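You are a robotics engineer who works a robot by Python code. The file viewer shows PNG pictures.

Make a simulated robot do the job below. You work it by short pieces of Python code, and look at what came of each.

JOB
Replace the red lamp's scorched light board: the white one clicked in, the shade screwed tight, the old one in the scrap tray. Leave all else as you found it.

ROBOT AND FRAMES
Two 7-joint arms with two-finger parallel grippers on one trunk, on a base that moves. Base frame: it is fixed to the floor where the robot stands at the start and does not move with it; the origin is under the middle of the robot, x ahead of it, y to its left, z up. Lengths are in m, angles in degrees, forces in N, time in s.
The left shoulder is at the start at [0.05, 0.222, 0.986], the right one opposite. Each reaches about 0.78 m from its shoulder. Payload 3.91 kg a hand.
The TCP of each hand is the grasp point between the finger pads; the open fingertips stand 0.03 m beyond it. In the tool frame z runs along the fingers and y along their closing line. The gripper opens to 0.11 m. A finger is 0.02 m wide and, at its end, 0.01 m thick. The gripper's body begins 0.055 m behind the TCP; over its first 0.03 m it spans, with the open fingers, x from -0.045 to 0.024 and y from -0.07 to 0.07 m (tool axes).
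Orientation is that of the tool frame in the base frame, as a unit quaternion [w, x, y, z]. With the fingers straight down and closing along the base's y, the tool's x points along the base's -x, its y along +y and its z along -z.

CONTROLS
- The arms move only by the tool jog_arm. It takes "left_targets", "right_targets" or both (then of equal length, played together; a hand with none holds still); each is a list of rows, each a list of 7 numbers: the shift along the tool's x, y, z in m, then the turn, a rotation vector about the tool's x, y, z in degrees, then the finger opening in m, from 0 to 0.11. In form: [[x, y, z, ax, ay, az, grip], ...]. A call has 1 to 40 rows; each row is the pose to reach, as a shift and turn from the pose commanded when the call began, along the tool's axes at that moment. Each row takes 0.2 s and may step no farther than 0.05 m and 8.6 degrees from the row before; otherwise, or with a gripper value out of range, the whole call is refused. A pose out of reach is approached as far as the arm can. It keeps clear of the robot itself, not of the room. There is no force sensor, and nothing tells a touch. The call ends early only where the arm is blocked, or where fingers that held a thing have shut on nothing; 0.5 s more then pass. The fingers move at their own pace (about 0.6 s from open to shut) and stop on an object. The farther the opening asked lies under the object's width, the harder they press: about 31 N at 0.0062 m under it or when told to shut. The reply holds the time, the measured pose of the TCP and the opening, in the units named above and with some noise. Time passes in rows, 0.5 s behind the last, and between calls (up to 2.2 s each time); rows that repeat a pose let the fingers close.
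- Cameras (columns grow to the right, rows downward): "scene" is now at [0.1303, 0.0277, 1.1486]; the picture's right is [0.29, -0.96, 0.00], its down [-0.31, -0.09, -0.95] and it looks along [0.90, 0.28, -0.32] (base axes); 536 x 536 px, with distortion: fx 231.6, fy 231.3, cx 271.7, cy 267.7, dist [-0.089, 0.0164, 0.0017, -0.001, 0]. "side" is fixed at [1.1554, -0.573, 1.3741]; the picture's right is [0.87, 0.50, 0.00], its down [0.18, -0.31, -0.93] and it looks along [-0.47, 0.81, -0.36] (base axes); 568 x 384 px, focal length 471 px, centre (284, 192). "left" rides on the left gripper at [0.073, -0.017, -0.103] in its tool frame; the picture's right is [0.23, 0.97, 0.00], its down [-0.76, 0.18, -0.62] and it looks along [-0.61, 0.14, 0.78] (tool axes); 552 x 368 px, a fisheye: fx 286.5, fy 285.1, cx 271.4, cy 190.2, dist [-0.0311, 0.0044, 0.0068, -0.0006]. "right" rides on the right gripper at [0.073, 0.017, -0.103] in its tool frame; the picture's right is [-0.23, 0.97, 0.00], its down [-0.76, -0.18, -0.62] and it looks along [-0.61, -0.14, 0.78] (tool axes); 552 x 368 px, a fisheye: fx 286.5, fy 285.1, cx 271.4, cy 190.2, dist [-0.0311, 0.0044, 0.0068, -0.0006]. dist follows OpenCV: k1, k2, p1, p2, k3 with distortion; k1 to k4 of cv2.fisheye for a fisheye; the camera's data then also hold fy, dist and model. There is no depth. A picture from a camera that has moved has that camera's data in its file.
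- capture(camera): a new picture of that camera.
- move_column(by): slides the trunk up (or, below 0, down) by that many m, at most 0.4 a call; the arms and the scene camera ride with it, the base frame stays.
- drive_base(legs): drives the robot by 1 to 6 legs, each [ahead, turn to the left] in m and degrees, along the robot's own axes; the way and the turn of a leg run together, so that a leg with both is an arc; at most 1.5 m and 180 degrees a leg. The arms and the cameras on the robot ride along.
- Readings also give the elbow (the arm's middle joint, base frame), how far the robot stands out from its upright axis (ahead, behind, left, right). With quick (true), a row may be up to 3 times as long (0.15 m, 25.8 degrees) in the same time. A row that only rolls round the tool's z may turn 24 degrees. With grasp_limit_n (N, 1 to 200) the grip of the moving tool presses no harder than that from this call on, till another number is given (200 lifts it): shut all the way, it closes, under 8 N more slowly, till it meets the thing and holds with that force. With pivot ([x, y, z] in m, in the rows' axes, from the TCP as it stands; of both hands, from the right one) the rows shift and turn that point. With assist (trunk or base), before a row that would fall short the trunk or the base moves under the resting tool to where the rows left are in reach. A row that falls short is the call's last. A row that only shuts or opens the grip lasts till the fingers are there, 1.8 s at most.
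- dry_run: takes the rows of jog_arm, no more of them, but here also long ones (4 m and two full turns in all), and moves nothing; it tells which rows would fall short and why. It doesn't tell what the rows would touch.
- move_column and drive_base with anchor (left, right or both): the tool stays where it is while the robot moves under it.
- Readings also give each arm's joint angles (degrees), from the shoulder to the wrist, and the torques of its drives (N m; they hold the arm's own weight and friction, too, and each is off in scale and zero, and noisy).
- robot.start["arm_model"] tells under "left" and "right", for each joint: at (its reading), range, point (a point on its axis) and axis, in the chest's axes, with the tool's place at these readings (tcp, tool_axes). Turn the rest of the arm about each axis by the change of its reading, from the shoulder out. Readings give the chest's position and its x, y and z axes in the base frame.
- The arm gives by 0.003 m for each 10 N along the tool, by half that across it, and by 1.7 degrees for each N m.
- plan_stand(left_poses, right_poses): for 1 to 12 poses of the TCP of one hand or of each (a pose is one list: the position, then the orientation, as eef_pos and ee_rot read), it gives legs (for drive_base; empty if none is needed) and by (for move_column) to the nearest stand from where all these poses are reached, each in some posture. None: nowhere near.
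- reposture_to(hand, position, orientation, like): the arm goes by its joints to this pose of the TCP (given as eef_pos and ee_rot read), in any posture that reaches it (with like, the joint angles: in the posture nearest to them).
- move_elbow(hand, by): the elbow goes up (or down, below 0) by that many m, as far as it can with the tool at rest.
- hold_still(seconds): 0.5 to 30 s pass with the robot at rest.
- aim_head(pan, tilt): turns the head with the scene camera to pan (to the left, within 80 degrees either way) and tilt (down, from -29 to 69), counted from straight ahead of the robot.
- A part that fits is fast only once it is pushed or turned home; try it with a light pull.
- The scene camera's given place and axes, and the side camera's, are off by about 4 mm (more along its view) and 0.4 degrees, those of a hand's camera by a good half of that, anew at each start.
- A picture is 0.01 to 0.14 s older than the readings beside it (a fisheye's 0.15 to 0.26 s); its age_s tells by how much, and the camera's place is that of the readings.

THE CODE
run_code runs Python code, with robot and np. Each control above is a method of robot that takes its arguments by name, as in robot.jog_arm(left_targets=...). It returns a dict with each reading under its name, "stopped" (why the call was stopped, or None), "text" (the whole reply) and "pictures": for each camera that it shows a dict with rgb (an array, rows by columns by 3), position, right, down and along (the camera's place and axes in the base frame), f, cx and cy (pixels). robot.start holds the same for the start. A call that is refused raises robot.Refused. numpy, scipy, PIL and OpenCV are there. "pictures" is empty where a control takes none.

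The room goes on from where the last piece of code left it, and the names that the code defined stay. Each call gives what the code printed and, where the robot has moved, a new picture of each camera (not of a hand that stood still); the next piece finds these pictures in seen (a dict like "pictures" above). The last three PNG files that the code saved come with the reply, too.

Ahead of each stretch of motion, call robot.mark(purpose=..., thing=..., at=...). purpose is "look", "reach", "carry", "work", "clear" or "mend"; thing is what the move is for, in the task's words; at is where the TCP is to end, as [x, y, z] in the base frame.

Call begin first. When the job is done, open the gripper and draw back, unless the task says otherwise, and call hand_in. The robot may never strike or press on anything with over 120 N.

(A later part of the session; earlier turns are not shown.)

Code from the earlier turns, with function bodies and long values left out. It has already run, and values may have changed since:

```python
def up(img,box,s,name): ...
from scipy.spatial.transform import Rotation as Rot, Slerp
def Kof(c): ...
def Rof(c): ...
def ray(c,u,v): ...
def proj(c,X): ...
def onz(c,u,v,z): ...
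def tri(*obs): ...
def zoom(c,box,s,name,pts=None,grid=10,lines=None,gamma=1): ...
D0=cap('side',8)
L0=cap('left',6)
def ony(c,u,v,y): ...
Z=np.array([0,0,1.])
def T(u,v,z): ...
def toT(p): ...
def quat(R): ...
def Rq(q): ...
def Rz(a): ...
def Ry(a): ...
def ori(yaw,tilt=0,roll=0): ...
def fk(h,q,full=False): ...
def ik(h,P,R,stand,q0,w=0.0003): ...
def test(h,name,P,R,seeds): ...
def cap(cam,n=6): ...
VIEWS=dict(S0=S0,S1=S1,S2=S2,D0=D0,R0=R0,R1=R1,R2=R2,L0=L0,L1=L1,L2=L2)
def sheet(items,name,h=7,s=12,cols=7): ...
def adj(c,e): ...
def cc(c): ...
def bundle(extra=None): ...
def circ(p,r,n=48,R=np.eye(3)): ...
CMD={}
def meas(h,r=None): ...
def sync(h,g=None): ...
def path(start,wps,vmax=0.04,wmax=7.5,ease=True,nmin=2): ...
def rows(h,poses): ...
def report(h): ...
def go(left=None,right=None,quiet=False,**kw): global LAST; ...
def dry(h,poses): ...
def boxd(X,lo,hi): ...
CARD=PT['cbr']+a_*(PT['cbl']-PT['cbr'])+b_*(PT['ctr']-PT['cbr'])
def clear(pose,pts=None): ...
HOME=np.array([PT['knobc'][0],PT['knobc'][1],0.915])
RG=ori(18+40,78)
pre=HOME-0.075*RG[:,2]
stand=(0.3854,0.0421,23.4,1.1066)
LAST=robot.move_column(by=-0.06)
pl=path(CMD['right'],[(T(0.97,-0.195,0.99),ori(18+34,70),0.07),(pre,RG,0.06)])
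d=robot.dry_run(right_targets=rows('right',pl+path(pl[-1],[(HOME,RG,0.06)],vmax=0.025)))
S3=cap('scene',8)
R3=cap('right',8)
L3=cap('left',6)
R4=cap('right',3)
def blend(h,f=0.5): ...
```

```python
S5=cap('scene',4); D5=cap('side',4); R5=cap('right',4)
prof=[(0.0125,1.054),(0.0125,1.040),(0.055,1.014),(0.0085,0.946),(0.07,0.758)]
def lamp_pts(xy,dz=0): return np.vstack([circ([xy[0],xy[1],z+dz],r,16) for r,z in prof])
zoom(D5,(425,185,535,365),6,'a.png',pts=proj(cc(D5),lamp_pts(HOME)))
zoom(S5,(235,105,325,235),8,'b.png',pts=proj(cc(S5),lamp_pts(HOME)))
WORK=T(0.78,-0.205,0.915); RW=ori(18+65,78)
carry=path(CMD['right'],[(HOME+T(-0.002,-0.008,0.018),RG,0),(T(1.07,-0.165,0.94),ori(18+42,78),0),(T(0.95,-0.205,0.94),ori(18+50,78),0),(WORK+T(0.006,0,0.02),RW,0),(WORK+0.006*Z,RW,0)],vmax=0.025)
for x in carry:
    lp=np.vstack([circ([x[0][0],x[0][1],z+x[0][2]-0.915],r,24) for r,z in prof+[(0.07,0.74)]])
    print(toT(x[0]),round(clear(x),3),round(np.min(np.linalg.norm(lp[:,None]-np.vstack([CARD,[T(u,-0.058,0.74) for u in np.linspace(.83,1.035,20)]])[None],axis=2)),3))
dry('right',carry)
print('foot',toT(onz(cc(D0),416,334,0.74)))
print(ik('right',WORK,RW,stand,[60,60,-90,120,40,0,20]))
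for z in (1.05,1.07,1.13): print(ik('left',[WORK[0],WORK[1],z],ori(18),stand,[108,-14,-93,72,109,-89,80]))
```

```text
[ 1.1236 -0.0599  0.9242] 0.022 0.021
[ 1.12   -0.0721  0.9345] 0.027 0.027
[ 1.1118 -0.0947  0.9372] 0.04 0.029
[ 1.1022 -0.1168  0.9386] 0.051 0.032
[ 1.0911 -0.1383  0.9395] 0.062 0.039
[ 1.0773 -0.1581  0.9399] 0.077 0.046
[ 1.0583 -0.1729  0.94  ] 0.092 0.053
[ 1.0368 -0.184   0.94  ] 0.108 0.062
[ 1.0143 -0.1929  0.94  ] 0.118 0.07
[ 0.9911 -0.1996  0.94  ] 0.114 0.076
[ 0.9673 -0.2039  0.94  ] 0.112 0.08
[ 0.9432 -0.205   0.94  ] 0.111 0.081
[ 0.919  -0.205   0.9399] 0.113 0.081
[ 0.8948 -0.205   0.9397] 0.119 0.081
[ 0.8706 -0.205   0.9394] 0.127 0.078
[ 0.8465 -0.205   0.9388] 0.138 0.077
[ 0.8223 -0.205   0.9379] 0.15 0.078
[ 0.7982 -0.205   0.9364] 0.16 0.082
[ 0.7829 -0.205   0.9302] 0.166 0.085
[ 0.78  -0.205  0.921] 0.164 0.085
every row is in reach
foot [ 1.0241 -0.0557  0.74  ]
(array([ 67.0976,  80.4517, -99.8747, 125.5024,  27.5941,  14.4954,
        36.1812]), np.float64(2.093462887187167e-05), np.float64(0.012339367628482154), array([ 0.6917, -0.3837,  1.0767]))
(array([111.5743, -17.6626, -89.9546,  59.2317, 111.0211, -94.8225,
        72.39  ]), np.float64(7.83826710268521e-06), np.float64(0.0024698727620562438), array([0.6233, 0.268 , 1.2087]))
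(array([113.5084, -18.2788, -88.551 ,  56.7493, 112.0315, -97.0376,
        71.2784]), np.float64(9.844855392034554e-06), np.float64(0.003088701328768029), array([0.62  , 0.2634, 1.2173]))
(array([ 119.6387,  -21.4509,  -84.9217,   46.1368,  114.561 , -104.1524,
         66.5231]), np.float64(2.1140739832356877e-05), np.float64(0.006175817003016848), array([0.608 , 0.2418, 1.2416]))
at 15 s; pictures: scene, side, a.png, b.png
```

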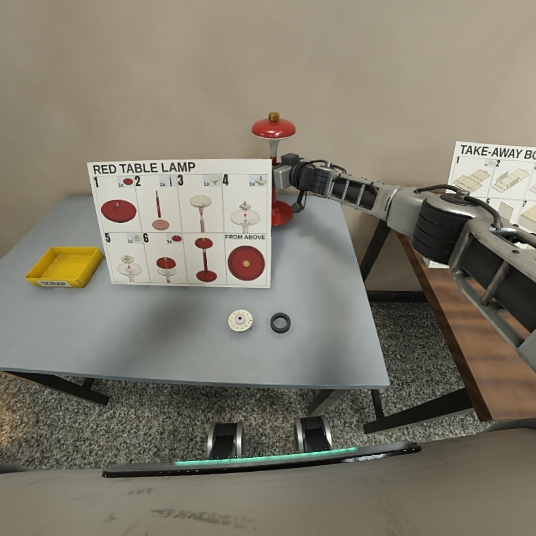

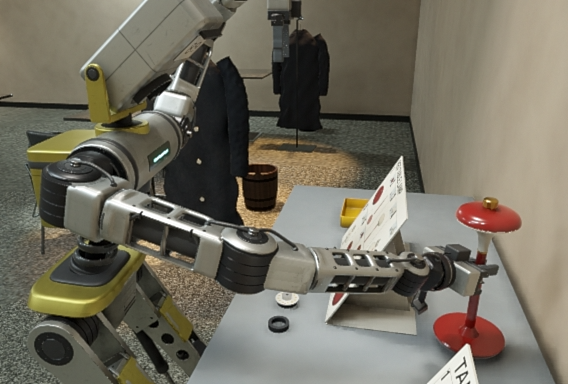

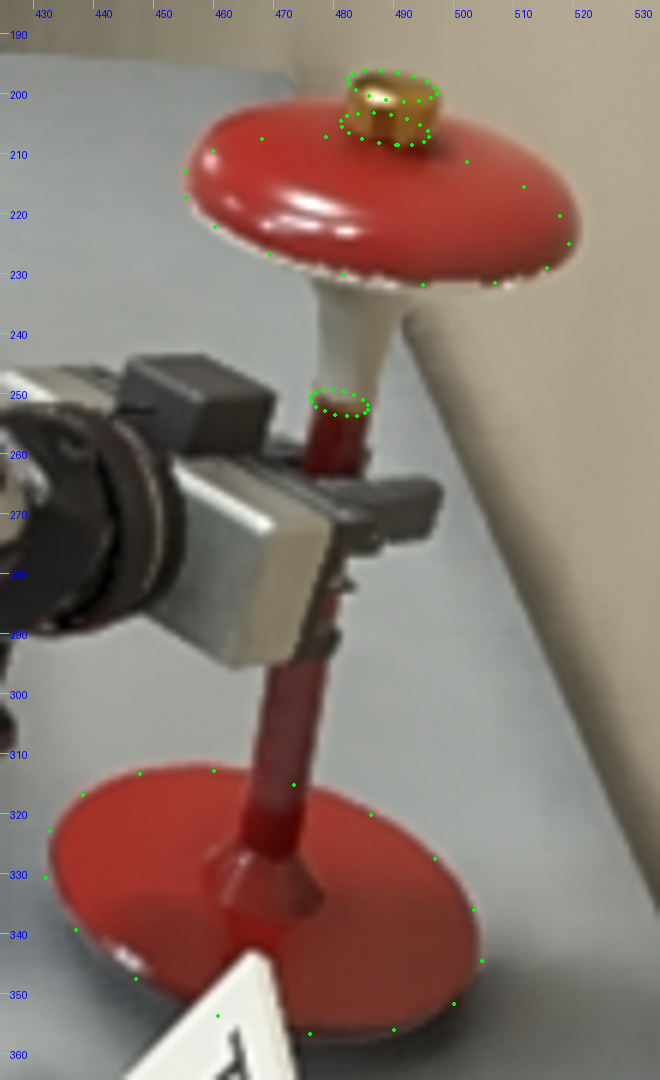

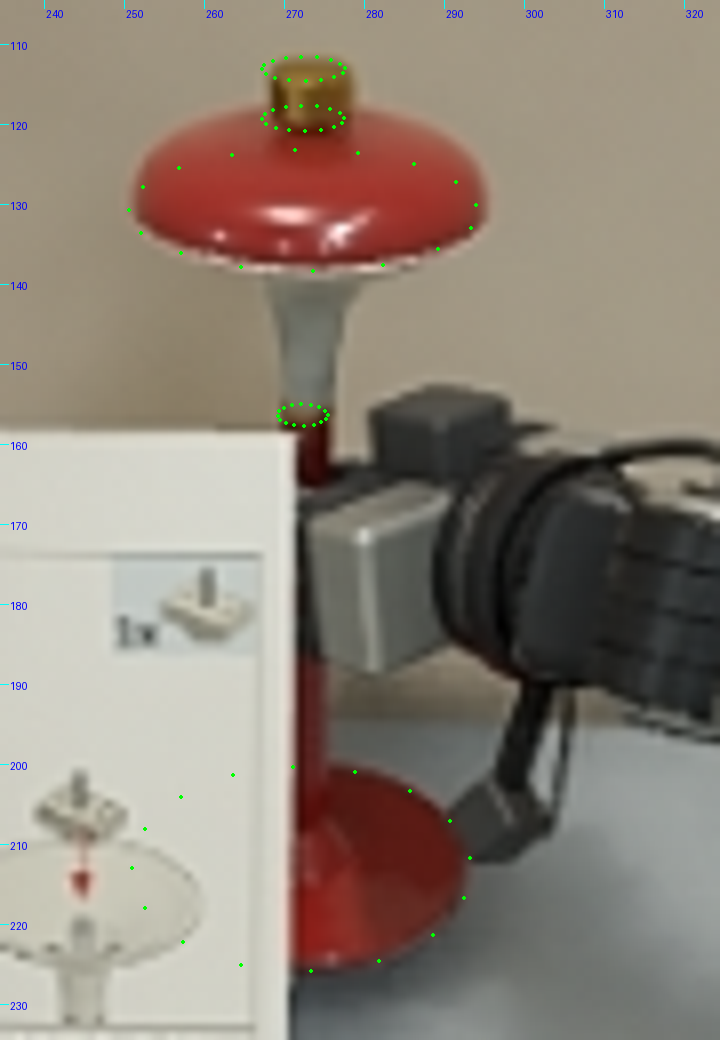

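```python
WORK=T(0.725,-0.2,0.915); RW=ori(18+75,78)
carry=path(CMD['right'],[(HOME+T(-0.002,-0.008,0.018),RG,0),(T(1.07,-0.165,0.94),ori(18+42,78),0),(T(0.95,-0.2,0.94),ori(18+50,78),0),(WORK+T(0.006,0,0.022),RW,0),(WORK+0.010*Z,RW,0)],vmax=0.025)
d=robot.dry_run(right_targets=rows('right',carry)); print(d['text'])
if d['text'].startswith('every row'):
    robot.mark(purpose='carry',thing='red lamp',at=[float(x) for x in WORK])
    go(right=carry)
    S6=cap('scene',3); D6=cap('side',3); R6=cap('right',3)
    p,_=meas('right')
    zoom(D6,(250,160,450,384),5,'a.png',pts=proj(cc(D6),lamp_pts(p,p[2]-0.915)))
    zoom(S6,(290,150,490,380),5,'b.png',pts=proj(cc(S6),lamp_pts(p,p[2]-0.915)))
```

```text
every row is in reach
t 20.1 chest [0.3851, 0.0418, 1.1052]
right T [ 0.725  -0.1996  0.9251] err mm [0.  0.4 0.1] rot err [0.17 0.35 0.05] grip 0.017 
   q [66.2, 85.8, -99.2, 131.0, 3.0, 21.0, 56.8] tau [6.11, 2.63, 6.16, 3.31, 0.25, 0.96, 0.13] elbow [ 0.51 -0.58  1.09]
at 20 s; pictures: scene, right, side, a.png, b.png
```

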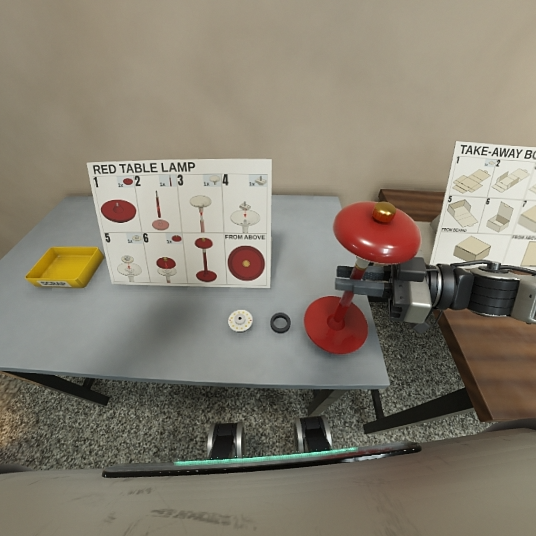

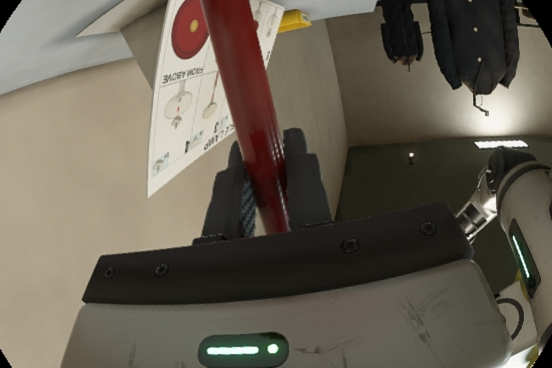

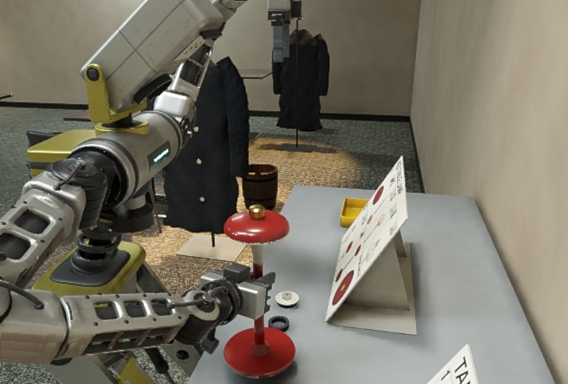

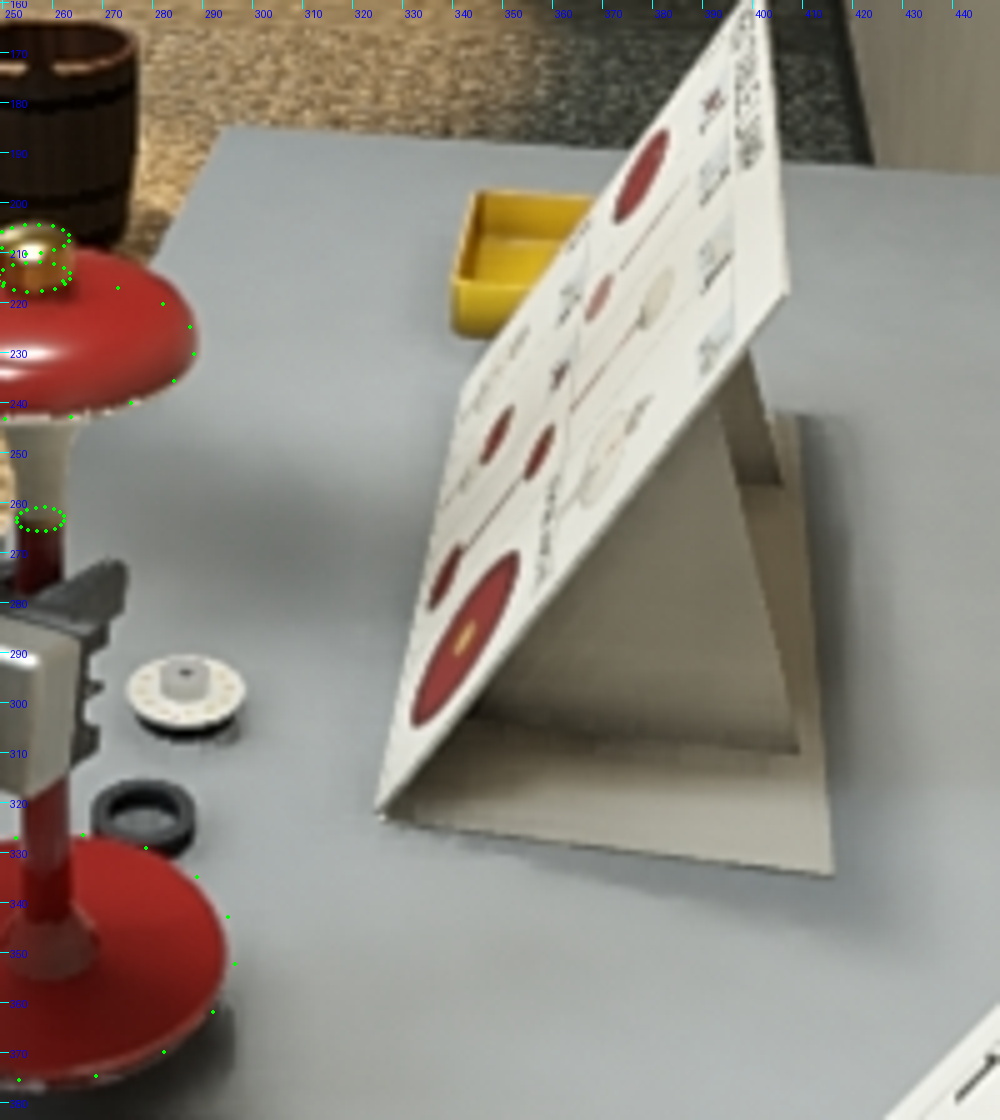

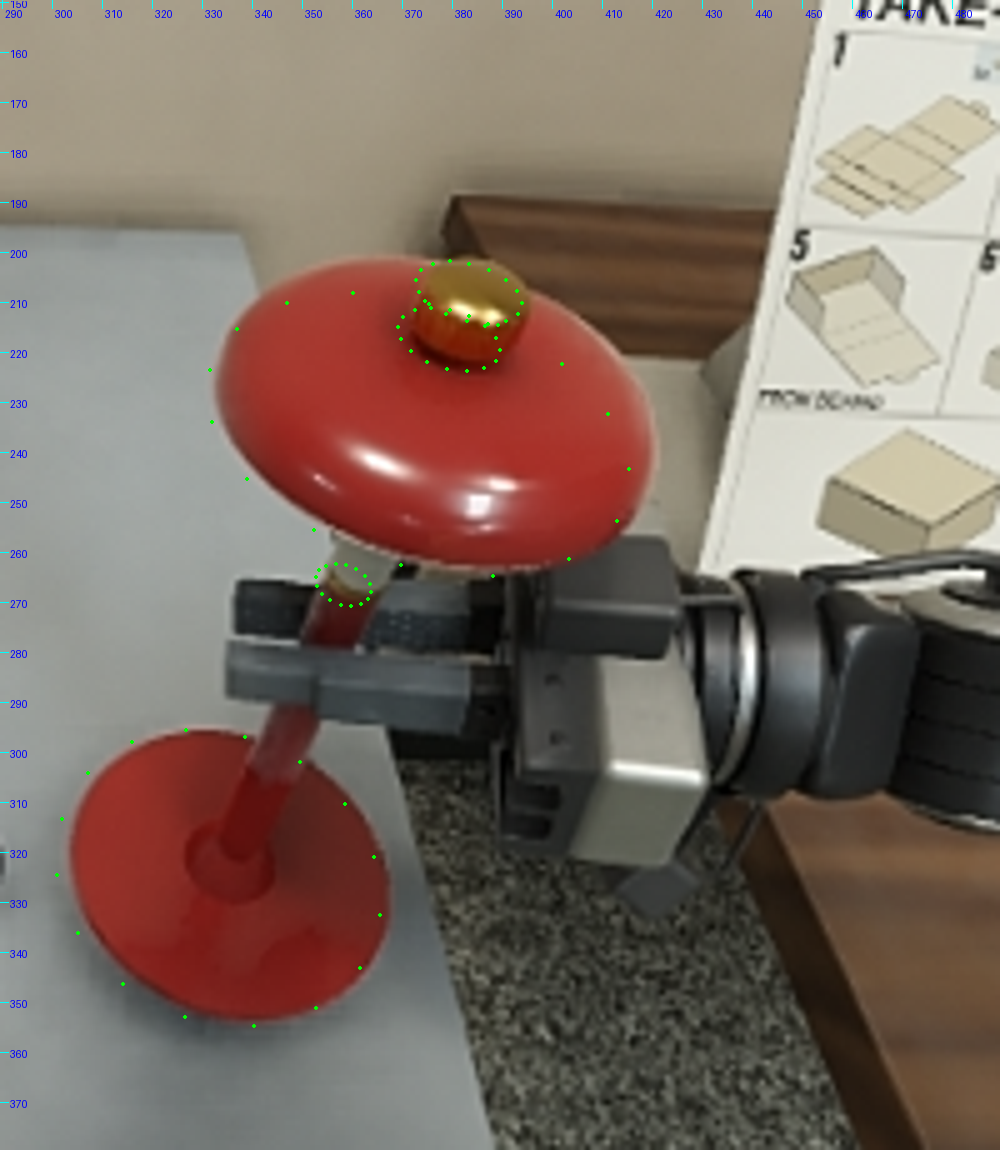

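```python
go(right=[(WORK+dz*Z,RW,0) for dz in (0.005,0.001,-0.001)])
KN=np.array([WORK[0],WORK[1],1.072])
pl=path(CMD['left'],[(KN+0.06*Z,ori(-60),0.05)])
dry('left',pl)
for z in (0,0.06,0.1): 
    q,e,a,el=ik('left',KN+z*Z,ori(-210),stand,[108,-14,-93,72,109,-89,-150]); print(q.round(0),e,toT(el))
print(toT(CMD['left'][0]))
```

```text
t 21.0 chest [0.3851, 0.0418, 1.1052]
right T [ 0.7252 -0.1985  0.9148] err mm [0.2 1.5 0.8] rot err [0.17 0.35 0.05] grip 0.017 
   q [64.2, 84.6, -99.1, 129.8, 5.5, 21.2, 52.8] tau [5.17, 3.14, 5.39, 3.05, 0.32, 0.92, 0.01] elbow [ 0.52 -0.58  1.08]
left hand would fall short: row 4, 5, 6, 7, 8, 9, 10, 11, 12, 13 (row 4: joint 2, 6 at its end (1 is at the shoulder); short by 0.033 m and 6.0 degrees; another posture of the arm reaches the last pose; with assist the robot looks for a place from which the rows are in reach)
[ 116.  -14.  -86.   73.  114.  -95. -145.] 2.2942836043772804e-06 [0.672  0.0821 1.2305]
[ 121.  -15.  -82.   65.  118. -102. -149.] 5.310491260497514e-06 [0.6561 0.0724 1.2553]
[ 125.  -17.  -80.   57.  120. -107. -152.] 1.0597133025572518e-05 [0.6423 0.0612 1.2707]
[0.6873 0.1814 1.3027]
at 21 s; pictures: scene, right, side
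```

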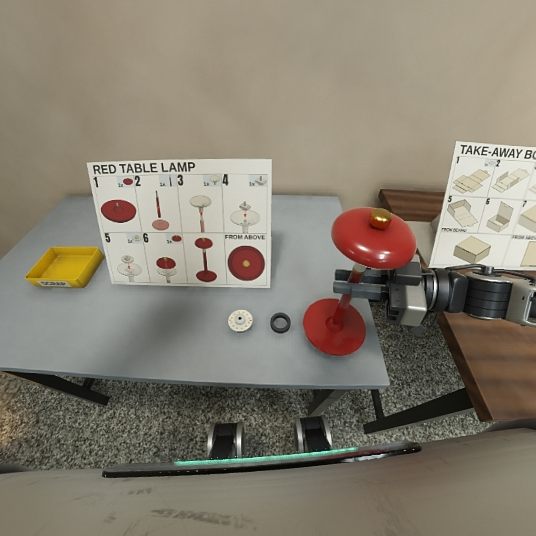

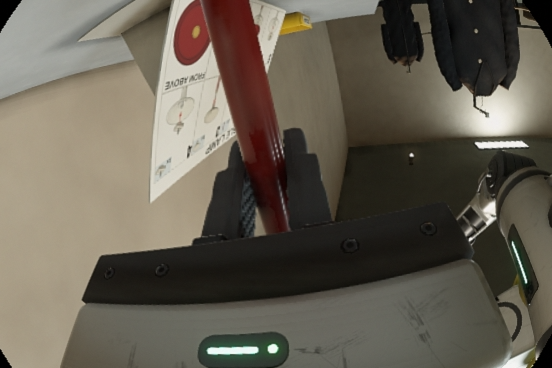

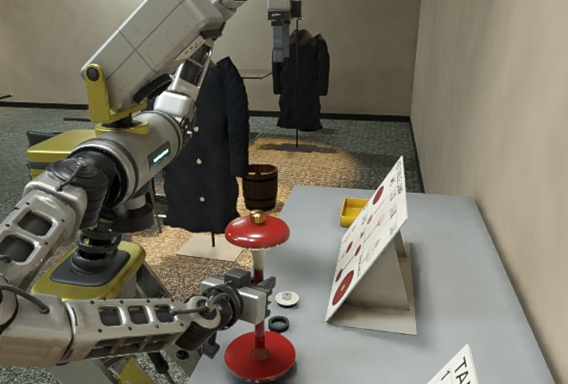

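```python
PA=T(0.725,-0.17,1.17)
qa,e,a,el=ik('left',PA,ori(-210),stand,[115,-5,-90,72,109,-100,-150]); print(qa.round(1),e)
q0=np.array(LAST['left_joint angles'])
for s in np.linspace(0,1,11):
    p,R,pts=fk('left',q0+s*(qa-q0),True); W=lambda x:toT(Rz(stand[2])@x+[stand[0],stand[1],stand[3]])
    print(round(s,1),W(p).round(2),R[:,2].round(2),'elbow',W(pts[3]).round(2))
S7=cap('scene',6); D7=cap('side',6)
```

```text
[ 123.5  -10.8  -78.7   65.3  119.2 -106.4 -149.6] 4.7052561394107905e-06
0.0 [0.69 0.18 1.3 ] [ 0. -0. -1.] elbow [0.47 0.3  1.35]
0.1 [0.65 0.29 1.31] [ 0.16 -0.22 -0.96] elbow [0.4  0.36 1.31]
0.2 [0.63 0.38 1.28] [ 0.27 -0.44 -0.85] elbow [0.37 0.41 1.24]
0.3 [0.64 0.42 1.22] [ 0.31 -0.64 -0.7 ] elbow [0.37 0.44 1.16]
0.4 [0.68 0.42 1.16] [ 0.25 -0.8  -0.54] elbow [0.42 0.44 1.1 ]
0.5 [0.74 0.36 1.13] [ 0.1  -0.9  -0.43] elbow [0.49 0.43 1.06]
0.6 [0.8  0.26 1.14] [-0.11 -0.9  -0.42] elbow [0.57 0.39 1.05]
0.7 [0.82 0.14 1.16] [-0.29 -0.8  -0.53] elbow [0.64 0.34 1.09]
0.8 [0.81 0.01 1.19] [-0.36 -0.6  -0.72] elbow [0.68 0.26 1.15]
0.9 [ 0.77 -0.09  1.19] [-0.26 -0.32 -0.91] elbow [0.68 0.18 1.22]
1.0 [ 0.72 -0.17  1.17] [ 0. -0. -1.] elbow [0.65 0.09 1.27]
at 21 s; pictures: none, as the robot has not moved
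```

```python
robot.mark(purpose='reach',thing='shade',at=[float(x) for x in KN])
LAST=robot.reposture_to(hand='left',position=[float(x) for x in PA],orientation=quat(ori(-210)),like=[float(x) for x in qa]); print(LAST['text'])
CMD['left']=(PA,ori(-210),0.11); report('left'); report('right')
```

```text
Traceback (most recent call last):
  File "code22", line 3, in <module>
    LAST=robot.reposture_to(hand='left',position=[float(x) for x in PA],orientation=quat(ori(-210)),like=[float(x) for x in qa]); print(LAST['text'])
Refused: it found no way there; nothing moved
at 21 s; pictures: scene, side
```

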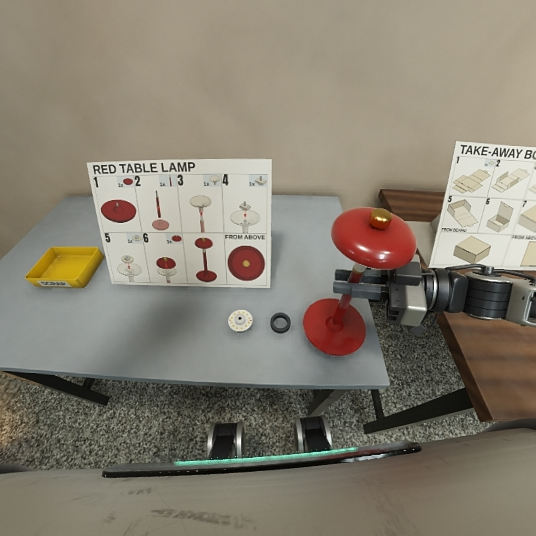

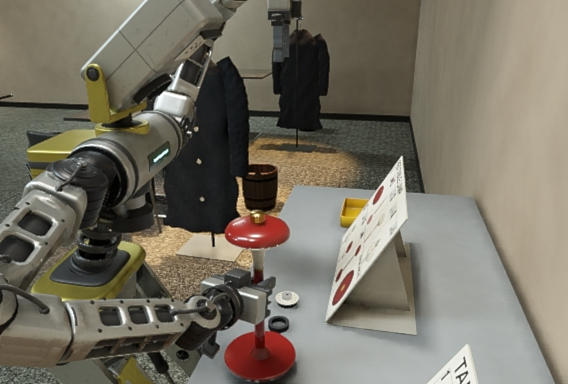

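```python
Wd=lambda x:Rz(stand[2])@x+[stand[0],stand[1],stand[3]]
def sweep(q0,q1):
    P=np.array([Wd(fk('left',q0+s*(q1-q0))[0]) for s in np.linspace(0,1,21)]); a,b=P[0],P[-1]
    t=np.clip((P-a)@(b-a)/((b-a)@(b-a)),0,1); return np.linalg.norm(P-a-t[:,None]*(b-a),axis=1).max(),min(a[2],b[2])-P[:,2].min()
C=[]
for v in (-0.17,-0.1,-0.03,0.05,0.12):
  for z in (1.14,1.18):
    for seed in ([115,-5,-90,72,109,-100,-150],[150,10,-125,72,109,-100,-150],[100,0,-60,80,109,-100,-150]):
        P=T(0.715,v,z); q,e,a,el=ik('left',P,ori(-210),stand,seed)
        if e<1e-3: C.append((P,q)); print(v,z,q.round(0),np.round(sweep(q0,q),3))
```

```text
-0.17 1.14 [ 121.   -9.  -80.   73.  118. -102. -145.] [0.269 0.016]
-0.17 1.14 [ 135.   -9.  -97.   73.  137.  -91. -154.] [0.25 0.  ]
-0.17 1.14 [ 112.  -12.  -68.   73.  107. -111. -142.] [0.285 0.044]
-0.17 1.18 [ 125.  -11.  -78.   66.  120. -107. -148.] [0.272 0.041]
-0.17 1.18 [ 138.  -10.  -96.   66.  139.  -97. -157.] [0.256 0.012]
-0.17 1.18 [ 118.  -13.  -68.   66.  110. -114. -145.] [0.284 0.061]
-0.1 1.14 [ 120.    5.  -80.   87.  120. -103. -145.] [0.253 0.008]
-0.1 1.14 [ 137.    5. -100.   87.  137.  -89. -156.] [0.235 0.   ]
-0.1 1.14 [ 109.    1.  -67.   87.  109. -113. -140.] [0.268 0.035]
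-0.1 1.18 [ 123.    3.  -78.   80.  122. -107. -147.] [0.255 0.032]
-0.1 1.18 [ 139.    3.  -98.   80.  139.  -95. -158.] [0.24  0.003]
-0.1 1.18 [ 116.    1.  -68.   80.  115. -114. -143.] [0.264 0.048]
-0.03 1.14 [ 119.   17.  -80.   97.  121. -104. -148.] [0.244 0.006]
-0.03 1.14 [ 139.   17. -103.   97.  136.  -89. -160.] [0.228 0.   ]
-0.03 1.14 [ 108.   14.  -67.   97.  113. -114. -142.] [0.254 0.026]
-0.03 1.18 [ 123.   16.  -78.   90.  123. -109. -150.] [0.245 0.028]
-0.03 1.18 [ 141.   16. -101.   90.  139.  -95. -162.] [0.232 0.002]
-0.03 1.18 [ 117.   14.  -70.   90.  119. -114. -146.] [0.251 0.039]
0.05 1.14 [ 119.   32.  -80.  104.  121. -107. -154.] [0.241 0.007]
0.05 1.14 [ 142.   30. -108.  104.  135.  -91. -167.] [0.229 0.   ]
0.05 1.14 [ 110.   30.  -69.  104.  117. -114. -150.] [0.247 0.018]
0.05 1.18 [ 122.   29.  -78.   98.  124. -112. -155.] [0.243 0.028]
0.05 1.18 [ 144.   29. -106.   98.  137.  -97. -169.] [0.232 0.009]
0.05 1.18 [ 119.   29.  -74.   98.  122. -114. -154.] [0.244 0.031]
0.12 1.14 [ 119.   43.  -80.  107.  120. -111. -162.] [0.245 0.012]
0.12 1.14 [ 138.   43. -105.  107.  129.  -98. -171.] [0.242 0.001]
0.12 1.14 [ 114.   43.  -74.  107.  118. -114. -160.] [0.246 0.015]
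0.12 1.18 [ 124.   41.  -81.  101.  124. -114. -164.] [0.248 0.03 ]
0.12 1.18 [ 138.   41.  -99.  101.  130. -106. -171.] [0.245 0.024]
0.12 1.18 [ 124.   41.  -81.  101.  124. -114. -164.] [0.248 0.03 ]
at 21 s; pictures: none, as the robot has not moved
```

```python
import time
done=False; t0=time.time()
for P,q in [c for c in C if c[1][0]>130]:
    try:
        LAST=robot.reposture_to(hand='left',position=[float(x) for x in P],orientation=quat(ori(-210)),like=[float(x) for x in q])
        CMD['left']=(P,ori(-210),0.11); done=True; print('OK',toT(P)); print(LAST['text']); report('left'); break
    except robot.Refused as e: print(toT(P),e,round(time.time()-t0,1))
```

```text
[ 0.715 -0.17   1.14 ] it found no way there; nothing moved 0.9
[ 0.715 -0.17   1.18 ] it found no way there; nothing moved 1.7
[ 0.715 -0.1    1.14 ] it found no way there; nothing moved 2.8
[ 0.715 -0.1    1.18 ] it found no way there; nothing moved 3.6
[ 0.715 -0.03   1.14 ] it found no way there; nothing moved 4.5
[ 0.715 -0.03   1.18 ] it found no way there; nothing moved 5.4
[0.715 0.05  1.14 ] it found no way there; nothing moved 6.3
[0.715 0.05  1.18 ] it found no way there; nothing moved 7.2
[0.715 0.12  1.14 ] it found no way there; nothing moved 8.3
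[0.715 0.12  1.18 ] it found no way there; nothing moved 9.3
at 21 s; pictures: scene, side
```

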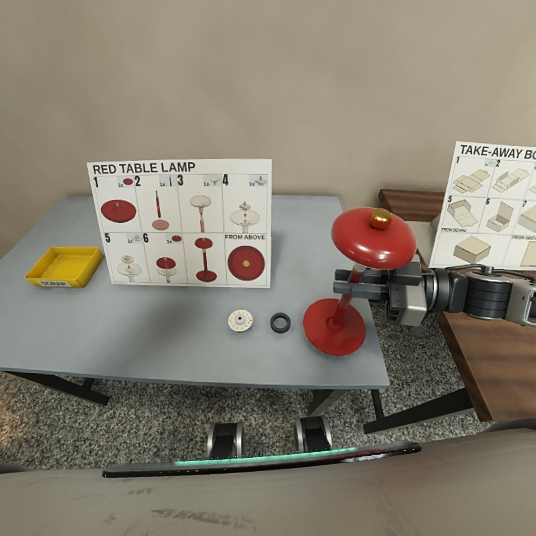

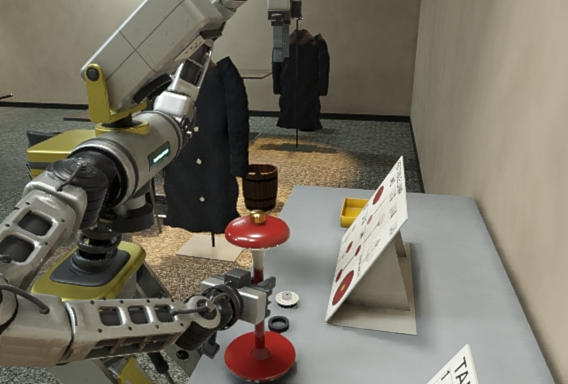

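```python
def rows(h,poses):
    p0,R0_,_=CMD[h]; out=[]; prev=np.zeros(3)
    for p,R,g in poses:
        rv=Rot.from_matrix(R0_.T@R).as_rotvec(degrees=True); n=np.linalg.norm(rv)
        if n>1e-6:
            rv=min([rv*(n+360*k)/n for k in(-2,-1,0,1)],key=lambda x:np.linalg.norm(x-prev))
        prev=rv; out.append([float(x) for x in np.r_[R0_.T@(p-p0),rv,g]])
    return out
print(toT(CMD['left'][0]))
for via in [(0.69,0.18,1.10),(0.69,0.18,1.0),(0.66,0.2,0.92),(0.66,0.28,1.05),(0.66,0.35,1.05),(0.66,0.30,0.95),(0.72,0.4,1.1),(0.7,0.45,1.0)]:
    pl=path(CMD['left'],[(T(*via),ori(-40),0.08),(T(0.72,0.08,max(1.0,via[2])),ori(-120),0.06),(T(0.725,-0.17,1.14),ori(-200),0.05)],vmax=0.048,wmax=8.4)
    print(via,len(pl),robot.dry_run(left_targets=rows('left',pl[:40]))['text'][:230])
```

```text
[0.6873 0.1814 1.3027]
(0.69, 0.18, 1.1) 29 left hand would fall short: row 21, 22, 23, 24, 25, 26, 27, 28, 29 (row 21: joint 2 at its end (1 is at the shoulder); short by 0.019 m and 7.0 degrees; another posture of the arm reaches the last pose; with assist the robot looks
(0.69, 0.18, 1.0) 29 left hand would fall short: row 21, 22, 23, 24, 25, 26, 27, 28, 29 (row 21: joint 1, 2 at its end (1 is at the shoulder); short by 0.008 m and 3.0 degrees; another posture of the arm reaches the last pose; with assist the robot lo
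(0.66, 0.2, 0.92) 31 left hand would fall short: row 23, 24, 25, 26, 27, 28, 29, 30, 31 (row 23: joint 1, 2 at its end (1 is at the shoulder); short by 0.015 m and 5.0 degrees; another posture of the arm reaches the last pose; with assist the robot lo
(0.66, 0.28, 1.05) 29 left hand would fall short: row 21, 22, 23, 24, 25, 26, 27, 28, 29 (row 21: joint 1, 2 at its end (1 is at the shoulder); short by 0.025 m and 8.0 degrees; another posture of the arm reaches the last pose; with assist the robot lo
(0.66, 0.35, 1.05) 30 left hand would fall short: row 21, 22, 23, 24, 25, 26, 27, 28, 29, 30 (row 21: joint 1, 2 at its end (1 is at the shoulder); short by 0.009 m and 2.0 degrees; another posture of the arm reaches the last pose; with assist the robo
(0.66, 0.3, 0.95) 30 left hand would fall short: row 22, 23, 24, 25, 26, 27, 28, 29, 30 (row 22: joint 1, 2 at its end (1 is at the shoulder); short by 0.024 m and 7.0 degrees; another posture of the arm reaches the last pose; with assist the robot lo
(0.72, 0.4, 1.1) 30 left hand would fall short: row 21, 22, 23, 24, 25, 26, 27, 28, 29, 30 (row 21: joint 2 at its end (1 is at the shoulder); short by 0.019 m and 5.0 degrees; another posture of the arm reaches the last pose; with assist the robot l
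(0.7, 0.45, 1.0) 31 left hand would fall short: row 22, 23, 24, 25, 26, 27, 28, 29, 30, 31 (row 22: joint 1, 2 at its end (1 is at the shoulder); short by 0.005 m and 1.0 degrees; another posture of the arm reaches the last pose; with assist the robo
at 21 s; pictures: scene, side
```

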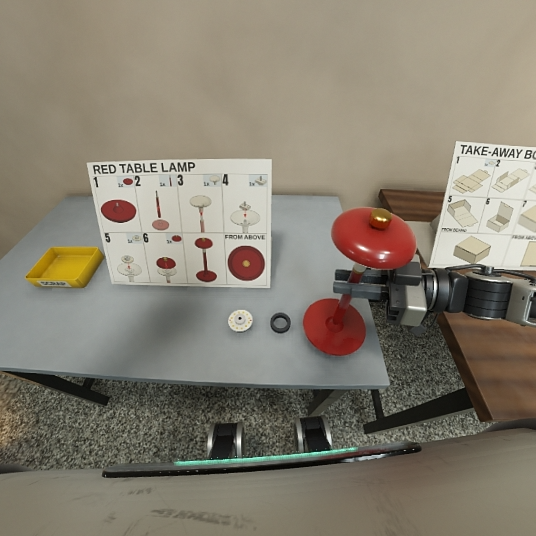

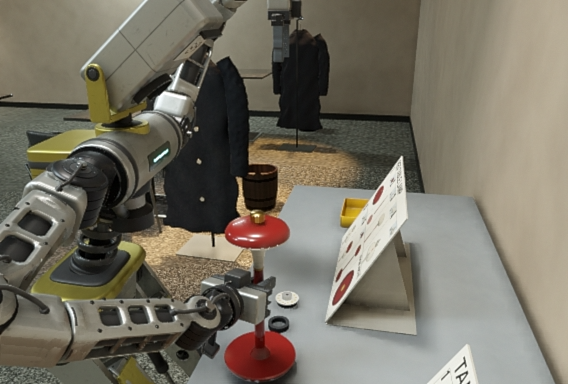

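```python
out=[]
for u in (0.62,0.7,0.78):
 for v in (-0.1,0.05,0.15,0.22,0.28):
  for z in (1.08,1.14):
    for seed in ([150,30,-125,90,109,-100,-100],[100,30,-90,90,109,-100,-100],[150,30,-125,90,-60,100,30]):
        P=T(u,v,z); q,e,a,el=ik('left',P,ori(-120),stand,seed)
        if e<1e-3 and q[1]<85:
            d,s=sweep(q0,q); out.append((d,s,u,v,z,q))
out.sort(key=lambda x:x[0])
for o in out[:25]: print(np.round(o[:5],3),o[5].round(0))
```

```text
[0.177 0.    0.62  0.22  1.08 ] [ 116.   75.  -78.  131.  121. -112.  -80.]
[0.182 0.001 0.62  0.28  1.08 ] [ 143.   84. -107.  127.  117. -114.  -95.]
[0.182 0.002 0.62  0.22  1.14 ] [ 141.   69.  -96.  123.  130. -114.  -82.]
[0.189 0.001 0.62  0.22  1.14 ] [ 164.   66. -123.  123.  132. -107.  -89.]
[0.19  0.001 0.62  0.28  1.08 ] [ 158.   83. -123.  127.  117. -112.  -96.]
[ 0.192  0.     0.62  -0.1    1.08 ] [ 148.    5. -104.  111.  145.  -70.  -56.]
[0.193 0.    0.62  0.15  1.08 ] [ 119.   61.  -80.  134.  125. -104.  -65.]
[0.195 0.    0.62  0.05  1.08 ] [ 153.   35. -115.  130.  140.  -75.  -67.]
[ 0.196  0.     0.62  -0.1    1.14 ] [ 152.    7. -102.  103.  151.  -79.  -61.]
[0.198 0.    0.62  0.22  1.08 ] [ 160.   72. -126.  131.  125. -101.  -87.]
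[0.198 0.    0.62  0.05  1.14 ] [ 158.   35. -112.  121.  147.  -84.  -72.]
[0.199 0.    0.62  0.15  1.14 ] [ 126.   57.  -78.  125.  133. -111.  -65.]
[0.2   0.004 0.7   0.28  1.08 ] [ 112.   72.  -82.  112.  108. -113.  -99.]
[0.201 0.025 0.7   0.28  1.14 ] [ 137.   66. -103.  104.  117. -114. -102.]
[0.201 0.028 0.7   0.28  1.14 ] [ 155.   62. -127.  104.  122. -106. -106.]
[0.204 0.    0.62  0.15  1.08 ] [ 158.   56. -124.  134.  132.  -88.  -78.]
[0.204 0.    0.62  0.05  1.14 ] [ 129.   37.  -80.  121.  135. -100.  -53.]
[0.205 0.    0.62  0.05  1.08 ] [122.  39. -83. 130. 127. -94. -49.]
[0.209 0.    0.62  0.15  1.14 ] [ 163.   53. -120.  125.  140.  -96.  -81.]
[0.212 0.008 0.7   0.28  1.08 ] [ 152.   67. -130.  112.  116.  -99. -104.]
[ 0.212  0.     0.62  -0.1    1.14 ] [130.   7. -81. 103. 132. -93. -43.]
[0.214 0.001 0.7   0.22  1.08 ] [ 113.   64.  -83.  117.  112. -110.  -87.]
[ 0.216  0.     0.62  -0.1    1.08 ] [123.   7. -83. 111. 124. -88. -38.]
[0.219 0.016 0.7   0.22  1.14 ] [ 126.   60.  -89.  109.  119. -114.  -88.]
[0.222 0.001 0.7   0.22  1.08 ] [ 150.   59. -128.  117.  122.  -93.  -95.]
at 21 s; pictures: none, as the robot has not moved
```

```python
done=False
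for (u,v,z) in [(0.64,0.05,1.14),(0.61,0.05,1.14),(0.60,0.12,1.14),(0.60,0.15,1.11),(0.62,0.22,1.14),(0.62,0.22,1.08)]:
  for seed in ([130,30,-90,90,109,-100,-100],[150,30,-125,90,109,-100,-100]):
    P=T(u,v,z); q,e,a,el=ik('left',P,ori(-160),stand,seed)
    try:
        LAST=robot.reposture_to(hand='left',position=[float(x) for x in P],orientation=quat(ori(-160)),like=[float(x) for x in q])
        CMD['left']=(P,ori(-160),0.11); done=True; print('OK',toT(P)); print(LAST['text']); report('left'); break
    except robot.Refused as ex: print(toT(P),q.round(0),np.round(sweep(q0,q),3),ex)
  if done: break
```

```text
[0.64 0.05 1.14] [ 130.   37.  -84.  118.  133. -100.  -96.] [0.211 0.   ] it found no way there; nothing moved
[0.64 0.05 1.14] [ 148.   36. -104.  118.  141.  -89. -108.] [0.206 0.   ] it found no way there; nothing moved
[0.61 0.05 1.14] [132.  38. -82. 123. 137. -98. -93.] [0.2 0. ] it found no way there; nothing moved
[0.61 0.05 1.14] [ 151.   37. -103.  123.  144.  -88. -105.] [0.198 0.   ] it found no way there; nothing moved
OK [0.6  0.12 1.14]
t: 26.2
left_eef_pos: [0.5346, 0.3, 1.1399]
left_ee_rot: [0.0, 0.985, 0.173, 0.0]
left_gripper_width: 0.11
left_joint angles: [128.1, 52.2, -76.8, 126.9, 136.8, -107.3, -98.4]
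left_joint torques: [6.9, -1.02, 3.43, -4.54, 0.05, -0.05, -0.01]
left_elbow: [0.3937, 0.5333, 1.2303]
right_eef_pos: [0.7512, 0.0353, 0.9147]
right_ee_rot: [-0.432, 0.565, -0.536, -0.454]
right_gripper_width: 0.017
right_joint angles: [63.6, 84.7, -98.3, 129.9, 5.1, 21.1, 53.2]
right_joint torques: [5.77, 3.32, 5.5, 3.33, 0.27, 0.78, 0.1]
right_elbow: [0.6728, -0.3959, 1.081]
trunk travel left (down, up): [-0.348, 0.135]
robot x, y, heading: [0.3804, 0.0453, 23.5]
stands out: [0.369, 0.293, 0.509, 0.58]
chest position: [0.386, 0.0414, 1.1046]
chest axes: [[0.9176, 0.3975, -0.0001], [-0.3975, 0.9176, 0.0], [0.0001, 0.0001, 1.0]]
head pan, tilt: [-3.9, 50.0]
left T [0.6011 0.1201 1.1399] err mm [ 1.1  0.1 -0.1] rot err [0.   0.   0.08] grip 0.11 
   q [128.1, 52.2, -76.8, 126.9, 136.8, -107.3, -98.4] tau [6.9, -1.02, 3.43, -4.54, 0.05, -0.05, -0.01] elbow [0.54 0.39 1.23]
at 26 s; pictures: scene, left, side
```

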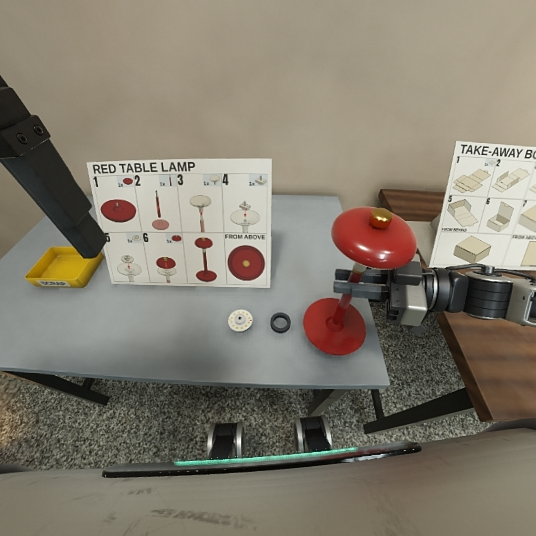

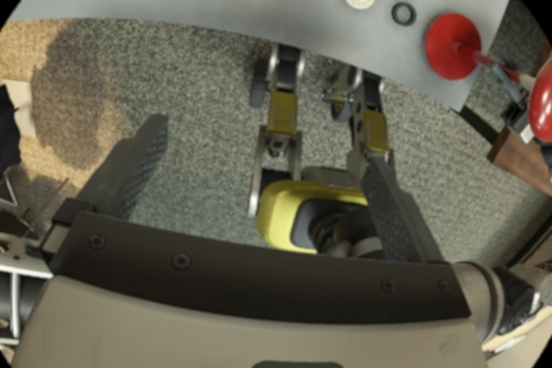

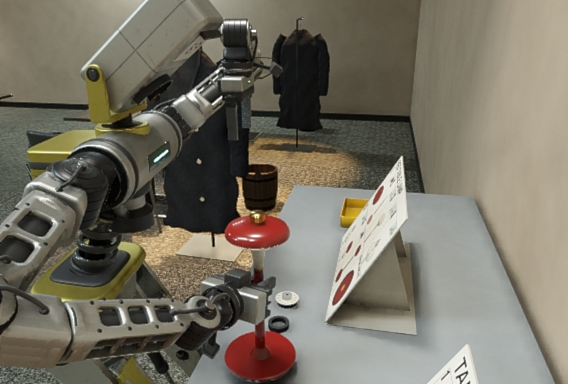

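```python
pl=path(CMD['left'],[(T(0.70,-0.06,1.135),ori(-190),0.07),(T(0.7255,-0.200,1.10),ori(-210),0.045)])
d=robot.dry_run(left_targets=rows('left',pl)); print(d['text'])
if d['text'].startswith('every row'):
    go(left=pl,right=[(WORK-0.0025*Z,RW,0)])
    S8=cap('scene',6); D8=cap('side',6); L8=cap('left',6)
    zoom(D8,(215,170,305,260),10,'a.png',pts=proj(cc(D8),lamp_pts(WORK)))
    zoom(S8,(320,150,440,280),8,'b.png',pts=proj(cc(S8),lamp_pts(WORK)))
    zoom(L8,(150,20,400,230),4,'c.png',pts=proj(cc(L8),lamp_pts(WORK)),grid=20)
```

```text
every row is in reach
t 29.1 chest [0.3858, 0.0413, 1.1051]
left T [ 0.7254 -0.2016  1.1016] err mm [-0.1 -1.6  1.6] rot err [ 0.3  -0.2   0.02] grip 0.0439 
   q [116.6, -14.9, -82.1, 68.4, 113.8, -99.8, -146.2] tau [11.87, 4.23, 3.99, -2.77, -0.04, -0.04, -0.08] elbow [0.67 0.07 1.24]
right T [ 0.7253 -0.1998  0.915 ] err mm [0.3 0.2 2.5] rot err [ 0.13  0.06 -0.13] grip 0.017 
   q [63.1, 84.7, -98.2, 129.7, 6.0, 21.5, 52.1] tau [4.15, 3.02, 3.68, 2.19, -0.11, 0.11, 0.22] elbow [ 0.52 -0.59  1.08]
at 29 s; pictures: scene, left, side, a.png, b.png, c.png
```

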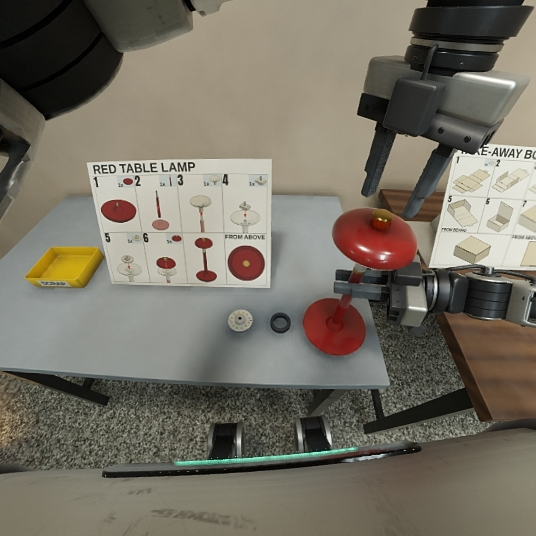

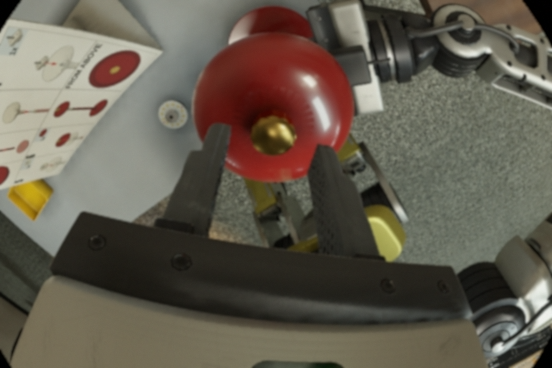

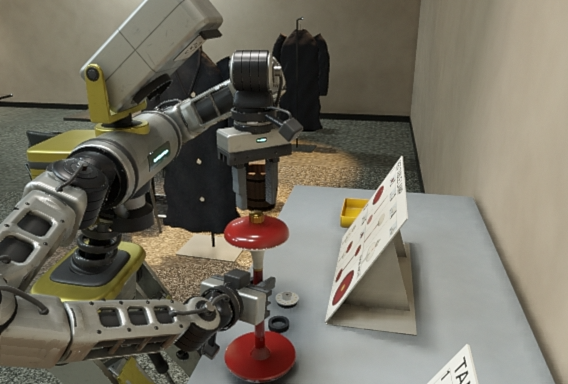

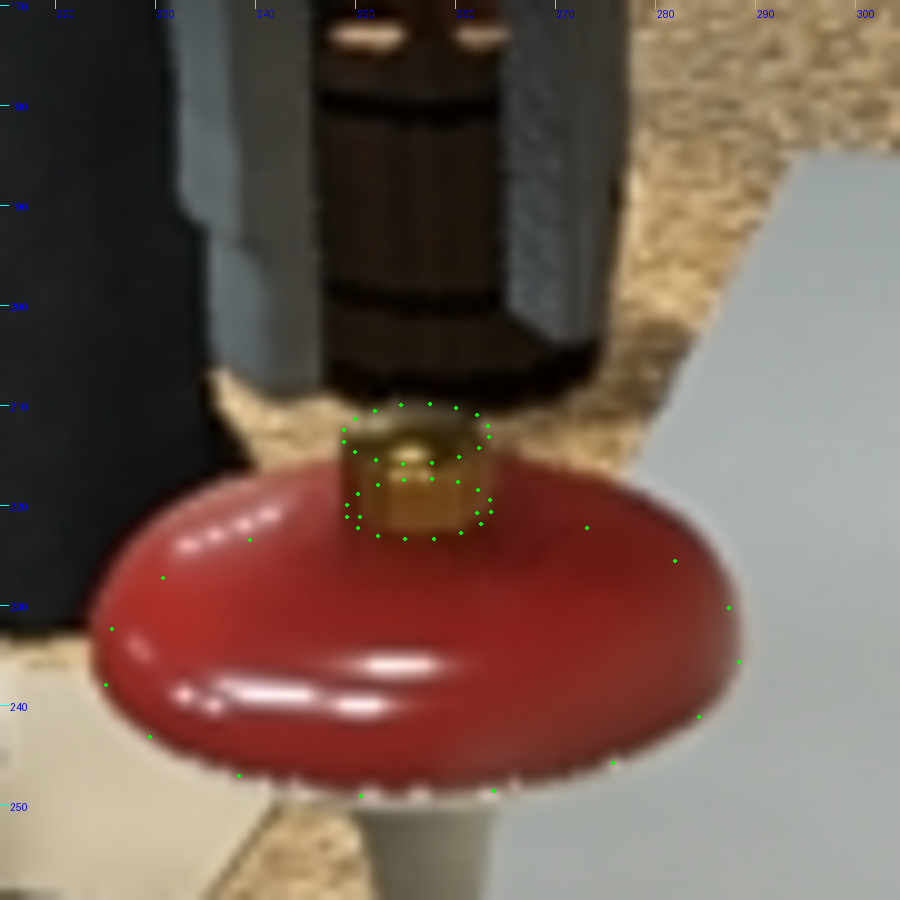

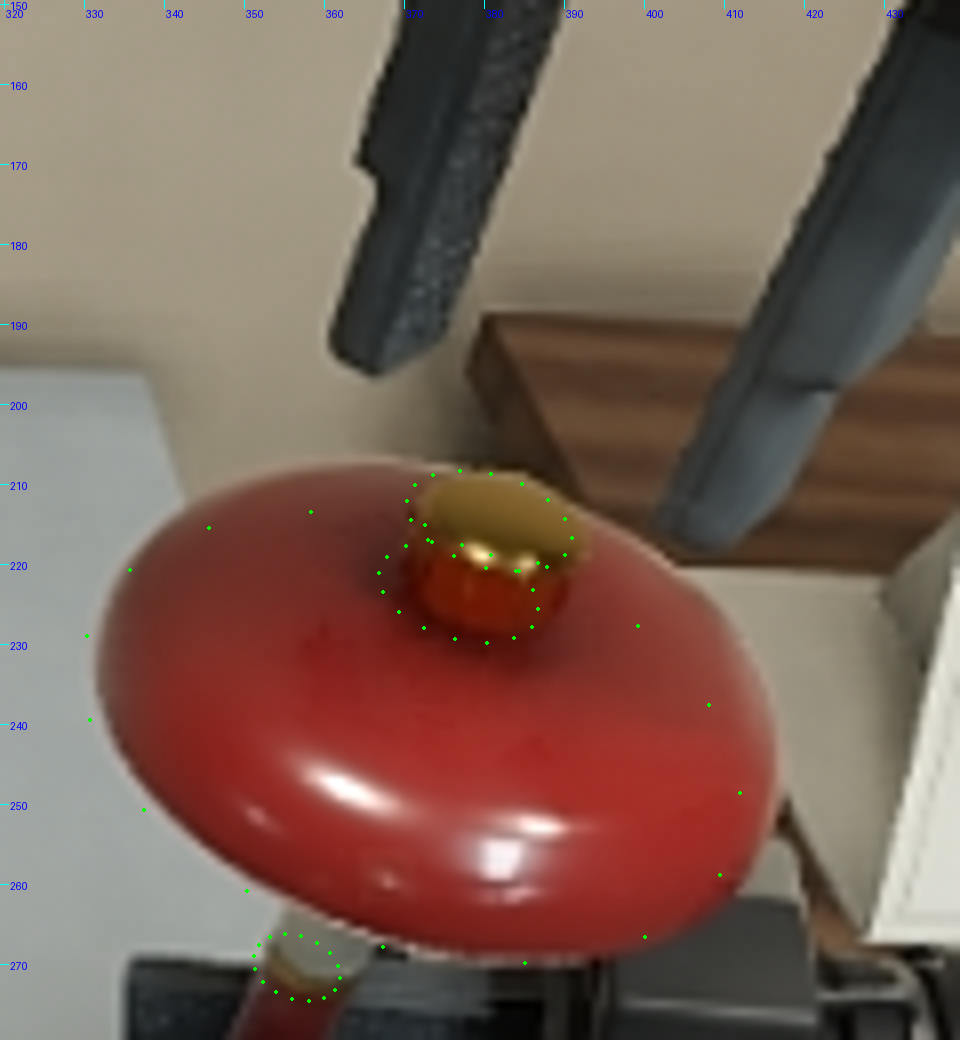

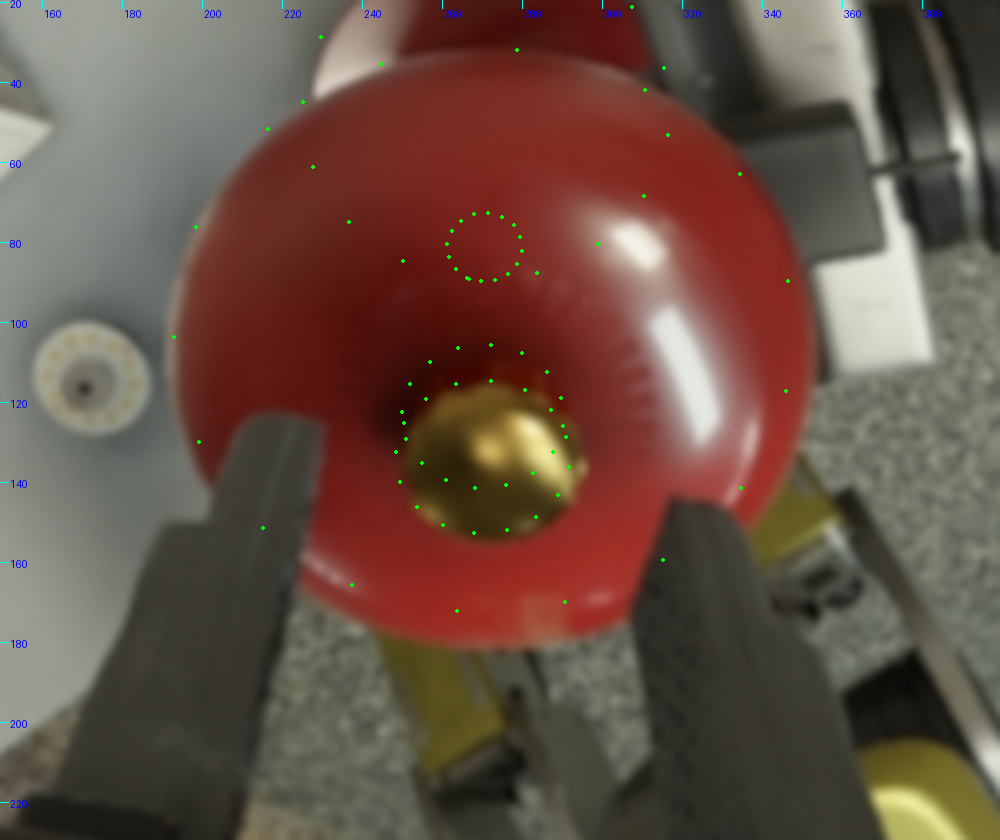

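```python
def toolpose(c):
    # tool pose implied by a hand camera's given pose
    sg=1 if c['name']=='left' else -1
    return c
P8,Rt8=meas('left')
# nominal mount of left camera from many views
MR=np.mean([Rq(q).T@Rof(c) for c,q in ((L8,LAST['left_ee_rot']),(L0,robot.start['left_ee_rot']))],0); MP=Rt8.T@(L8['position']-P8); print(MP,MR)
def fingers(p,R,g):
    L=[]
    for s in(-1,1):
        L.append(p+np.array([[-.01,s*g/2,0],[-.01,s*g/2,.03],[.01,s*g/2,.03],[.01,s*g/2,0]])@R.T)
        L.append(p+np.array([[-.01,s*g/2,.03],[-.01,s*(g/2+.01),.03],[.01,s*(g/2+.01),.03],[.01,s*g/2,.03]])@R.T)
    return L
g=LAST['left_gripper_width']
zoom(D8,(225,175,285,230),16,'a.png',lines=[proj(cc(D8),l) for l in fingers(P8,Rt8,g)])
zoom(S8,(350,165,435,235),12,'b.png',lines=[proj(cc(S8),l) for l in fingers(P8,Rt8,g)])
zoom(L8,(150,40,360,200),5,'c.png',lines=[proj(cc(L8),l) for l in fingers(P8,Rt8,g)],grid=10)
```

```text
[ 0.0736 -0.0185 -0.1025] [[ 0.2276 -0.7622 -0.6059]
 [ 0.9737  0.1772  0.1429]
 [-0.0014 -0.6225  0.7826]]
at 29 s; pictures: a.png, b.png, c.png
```

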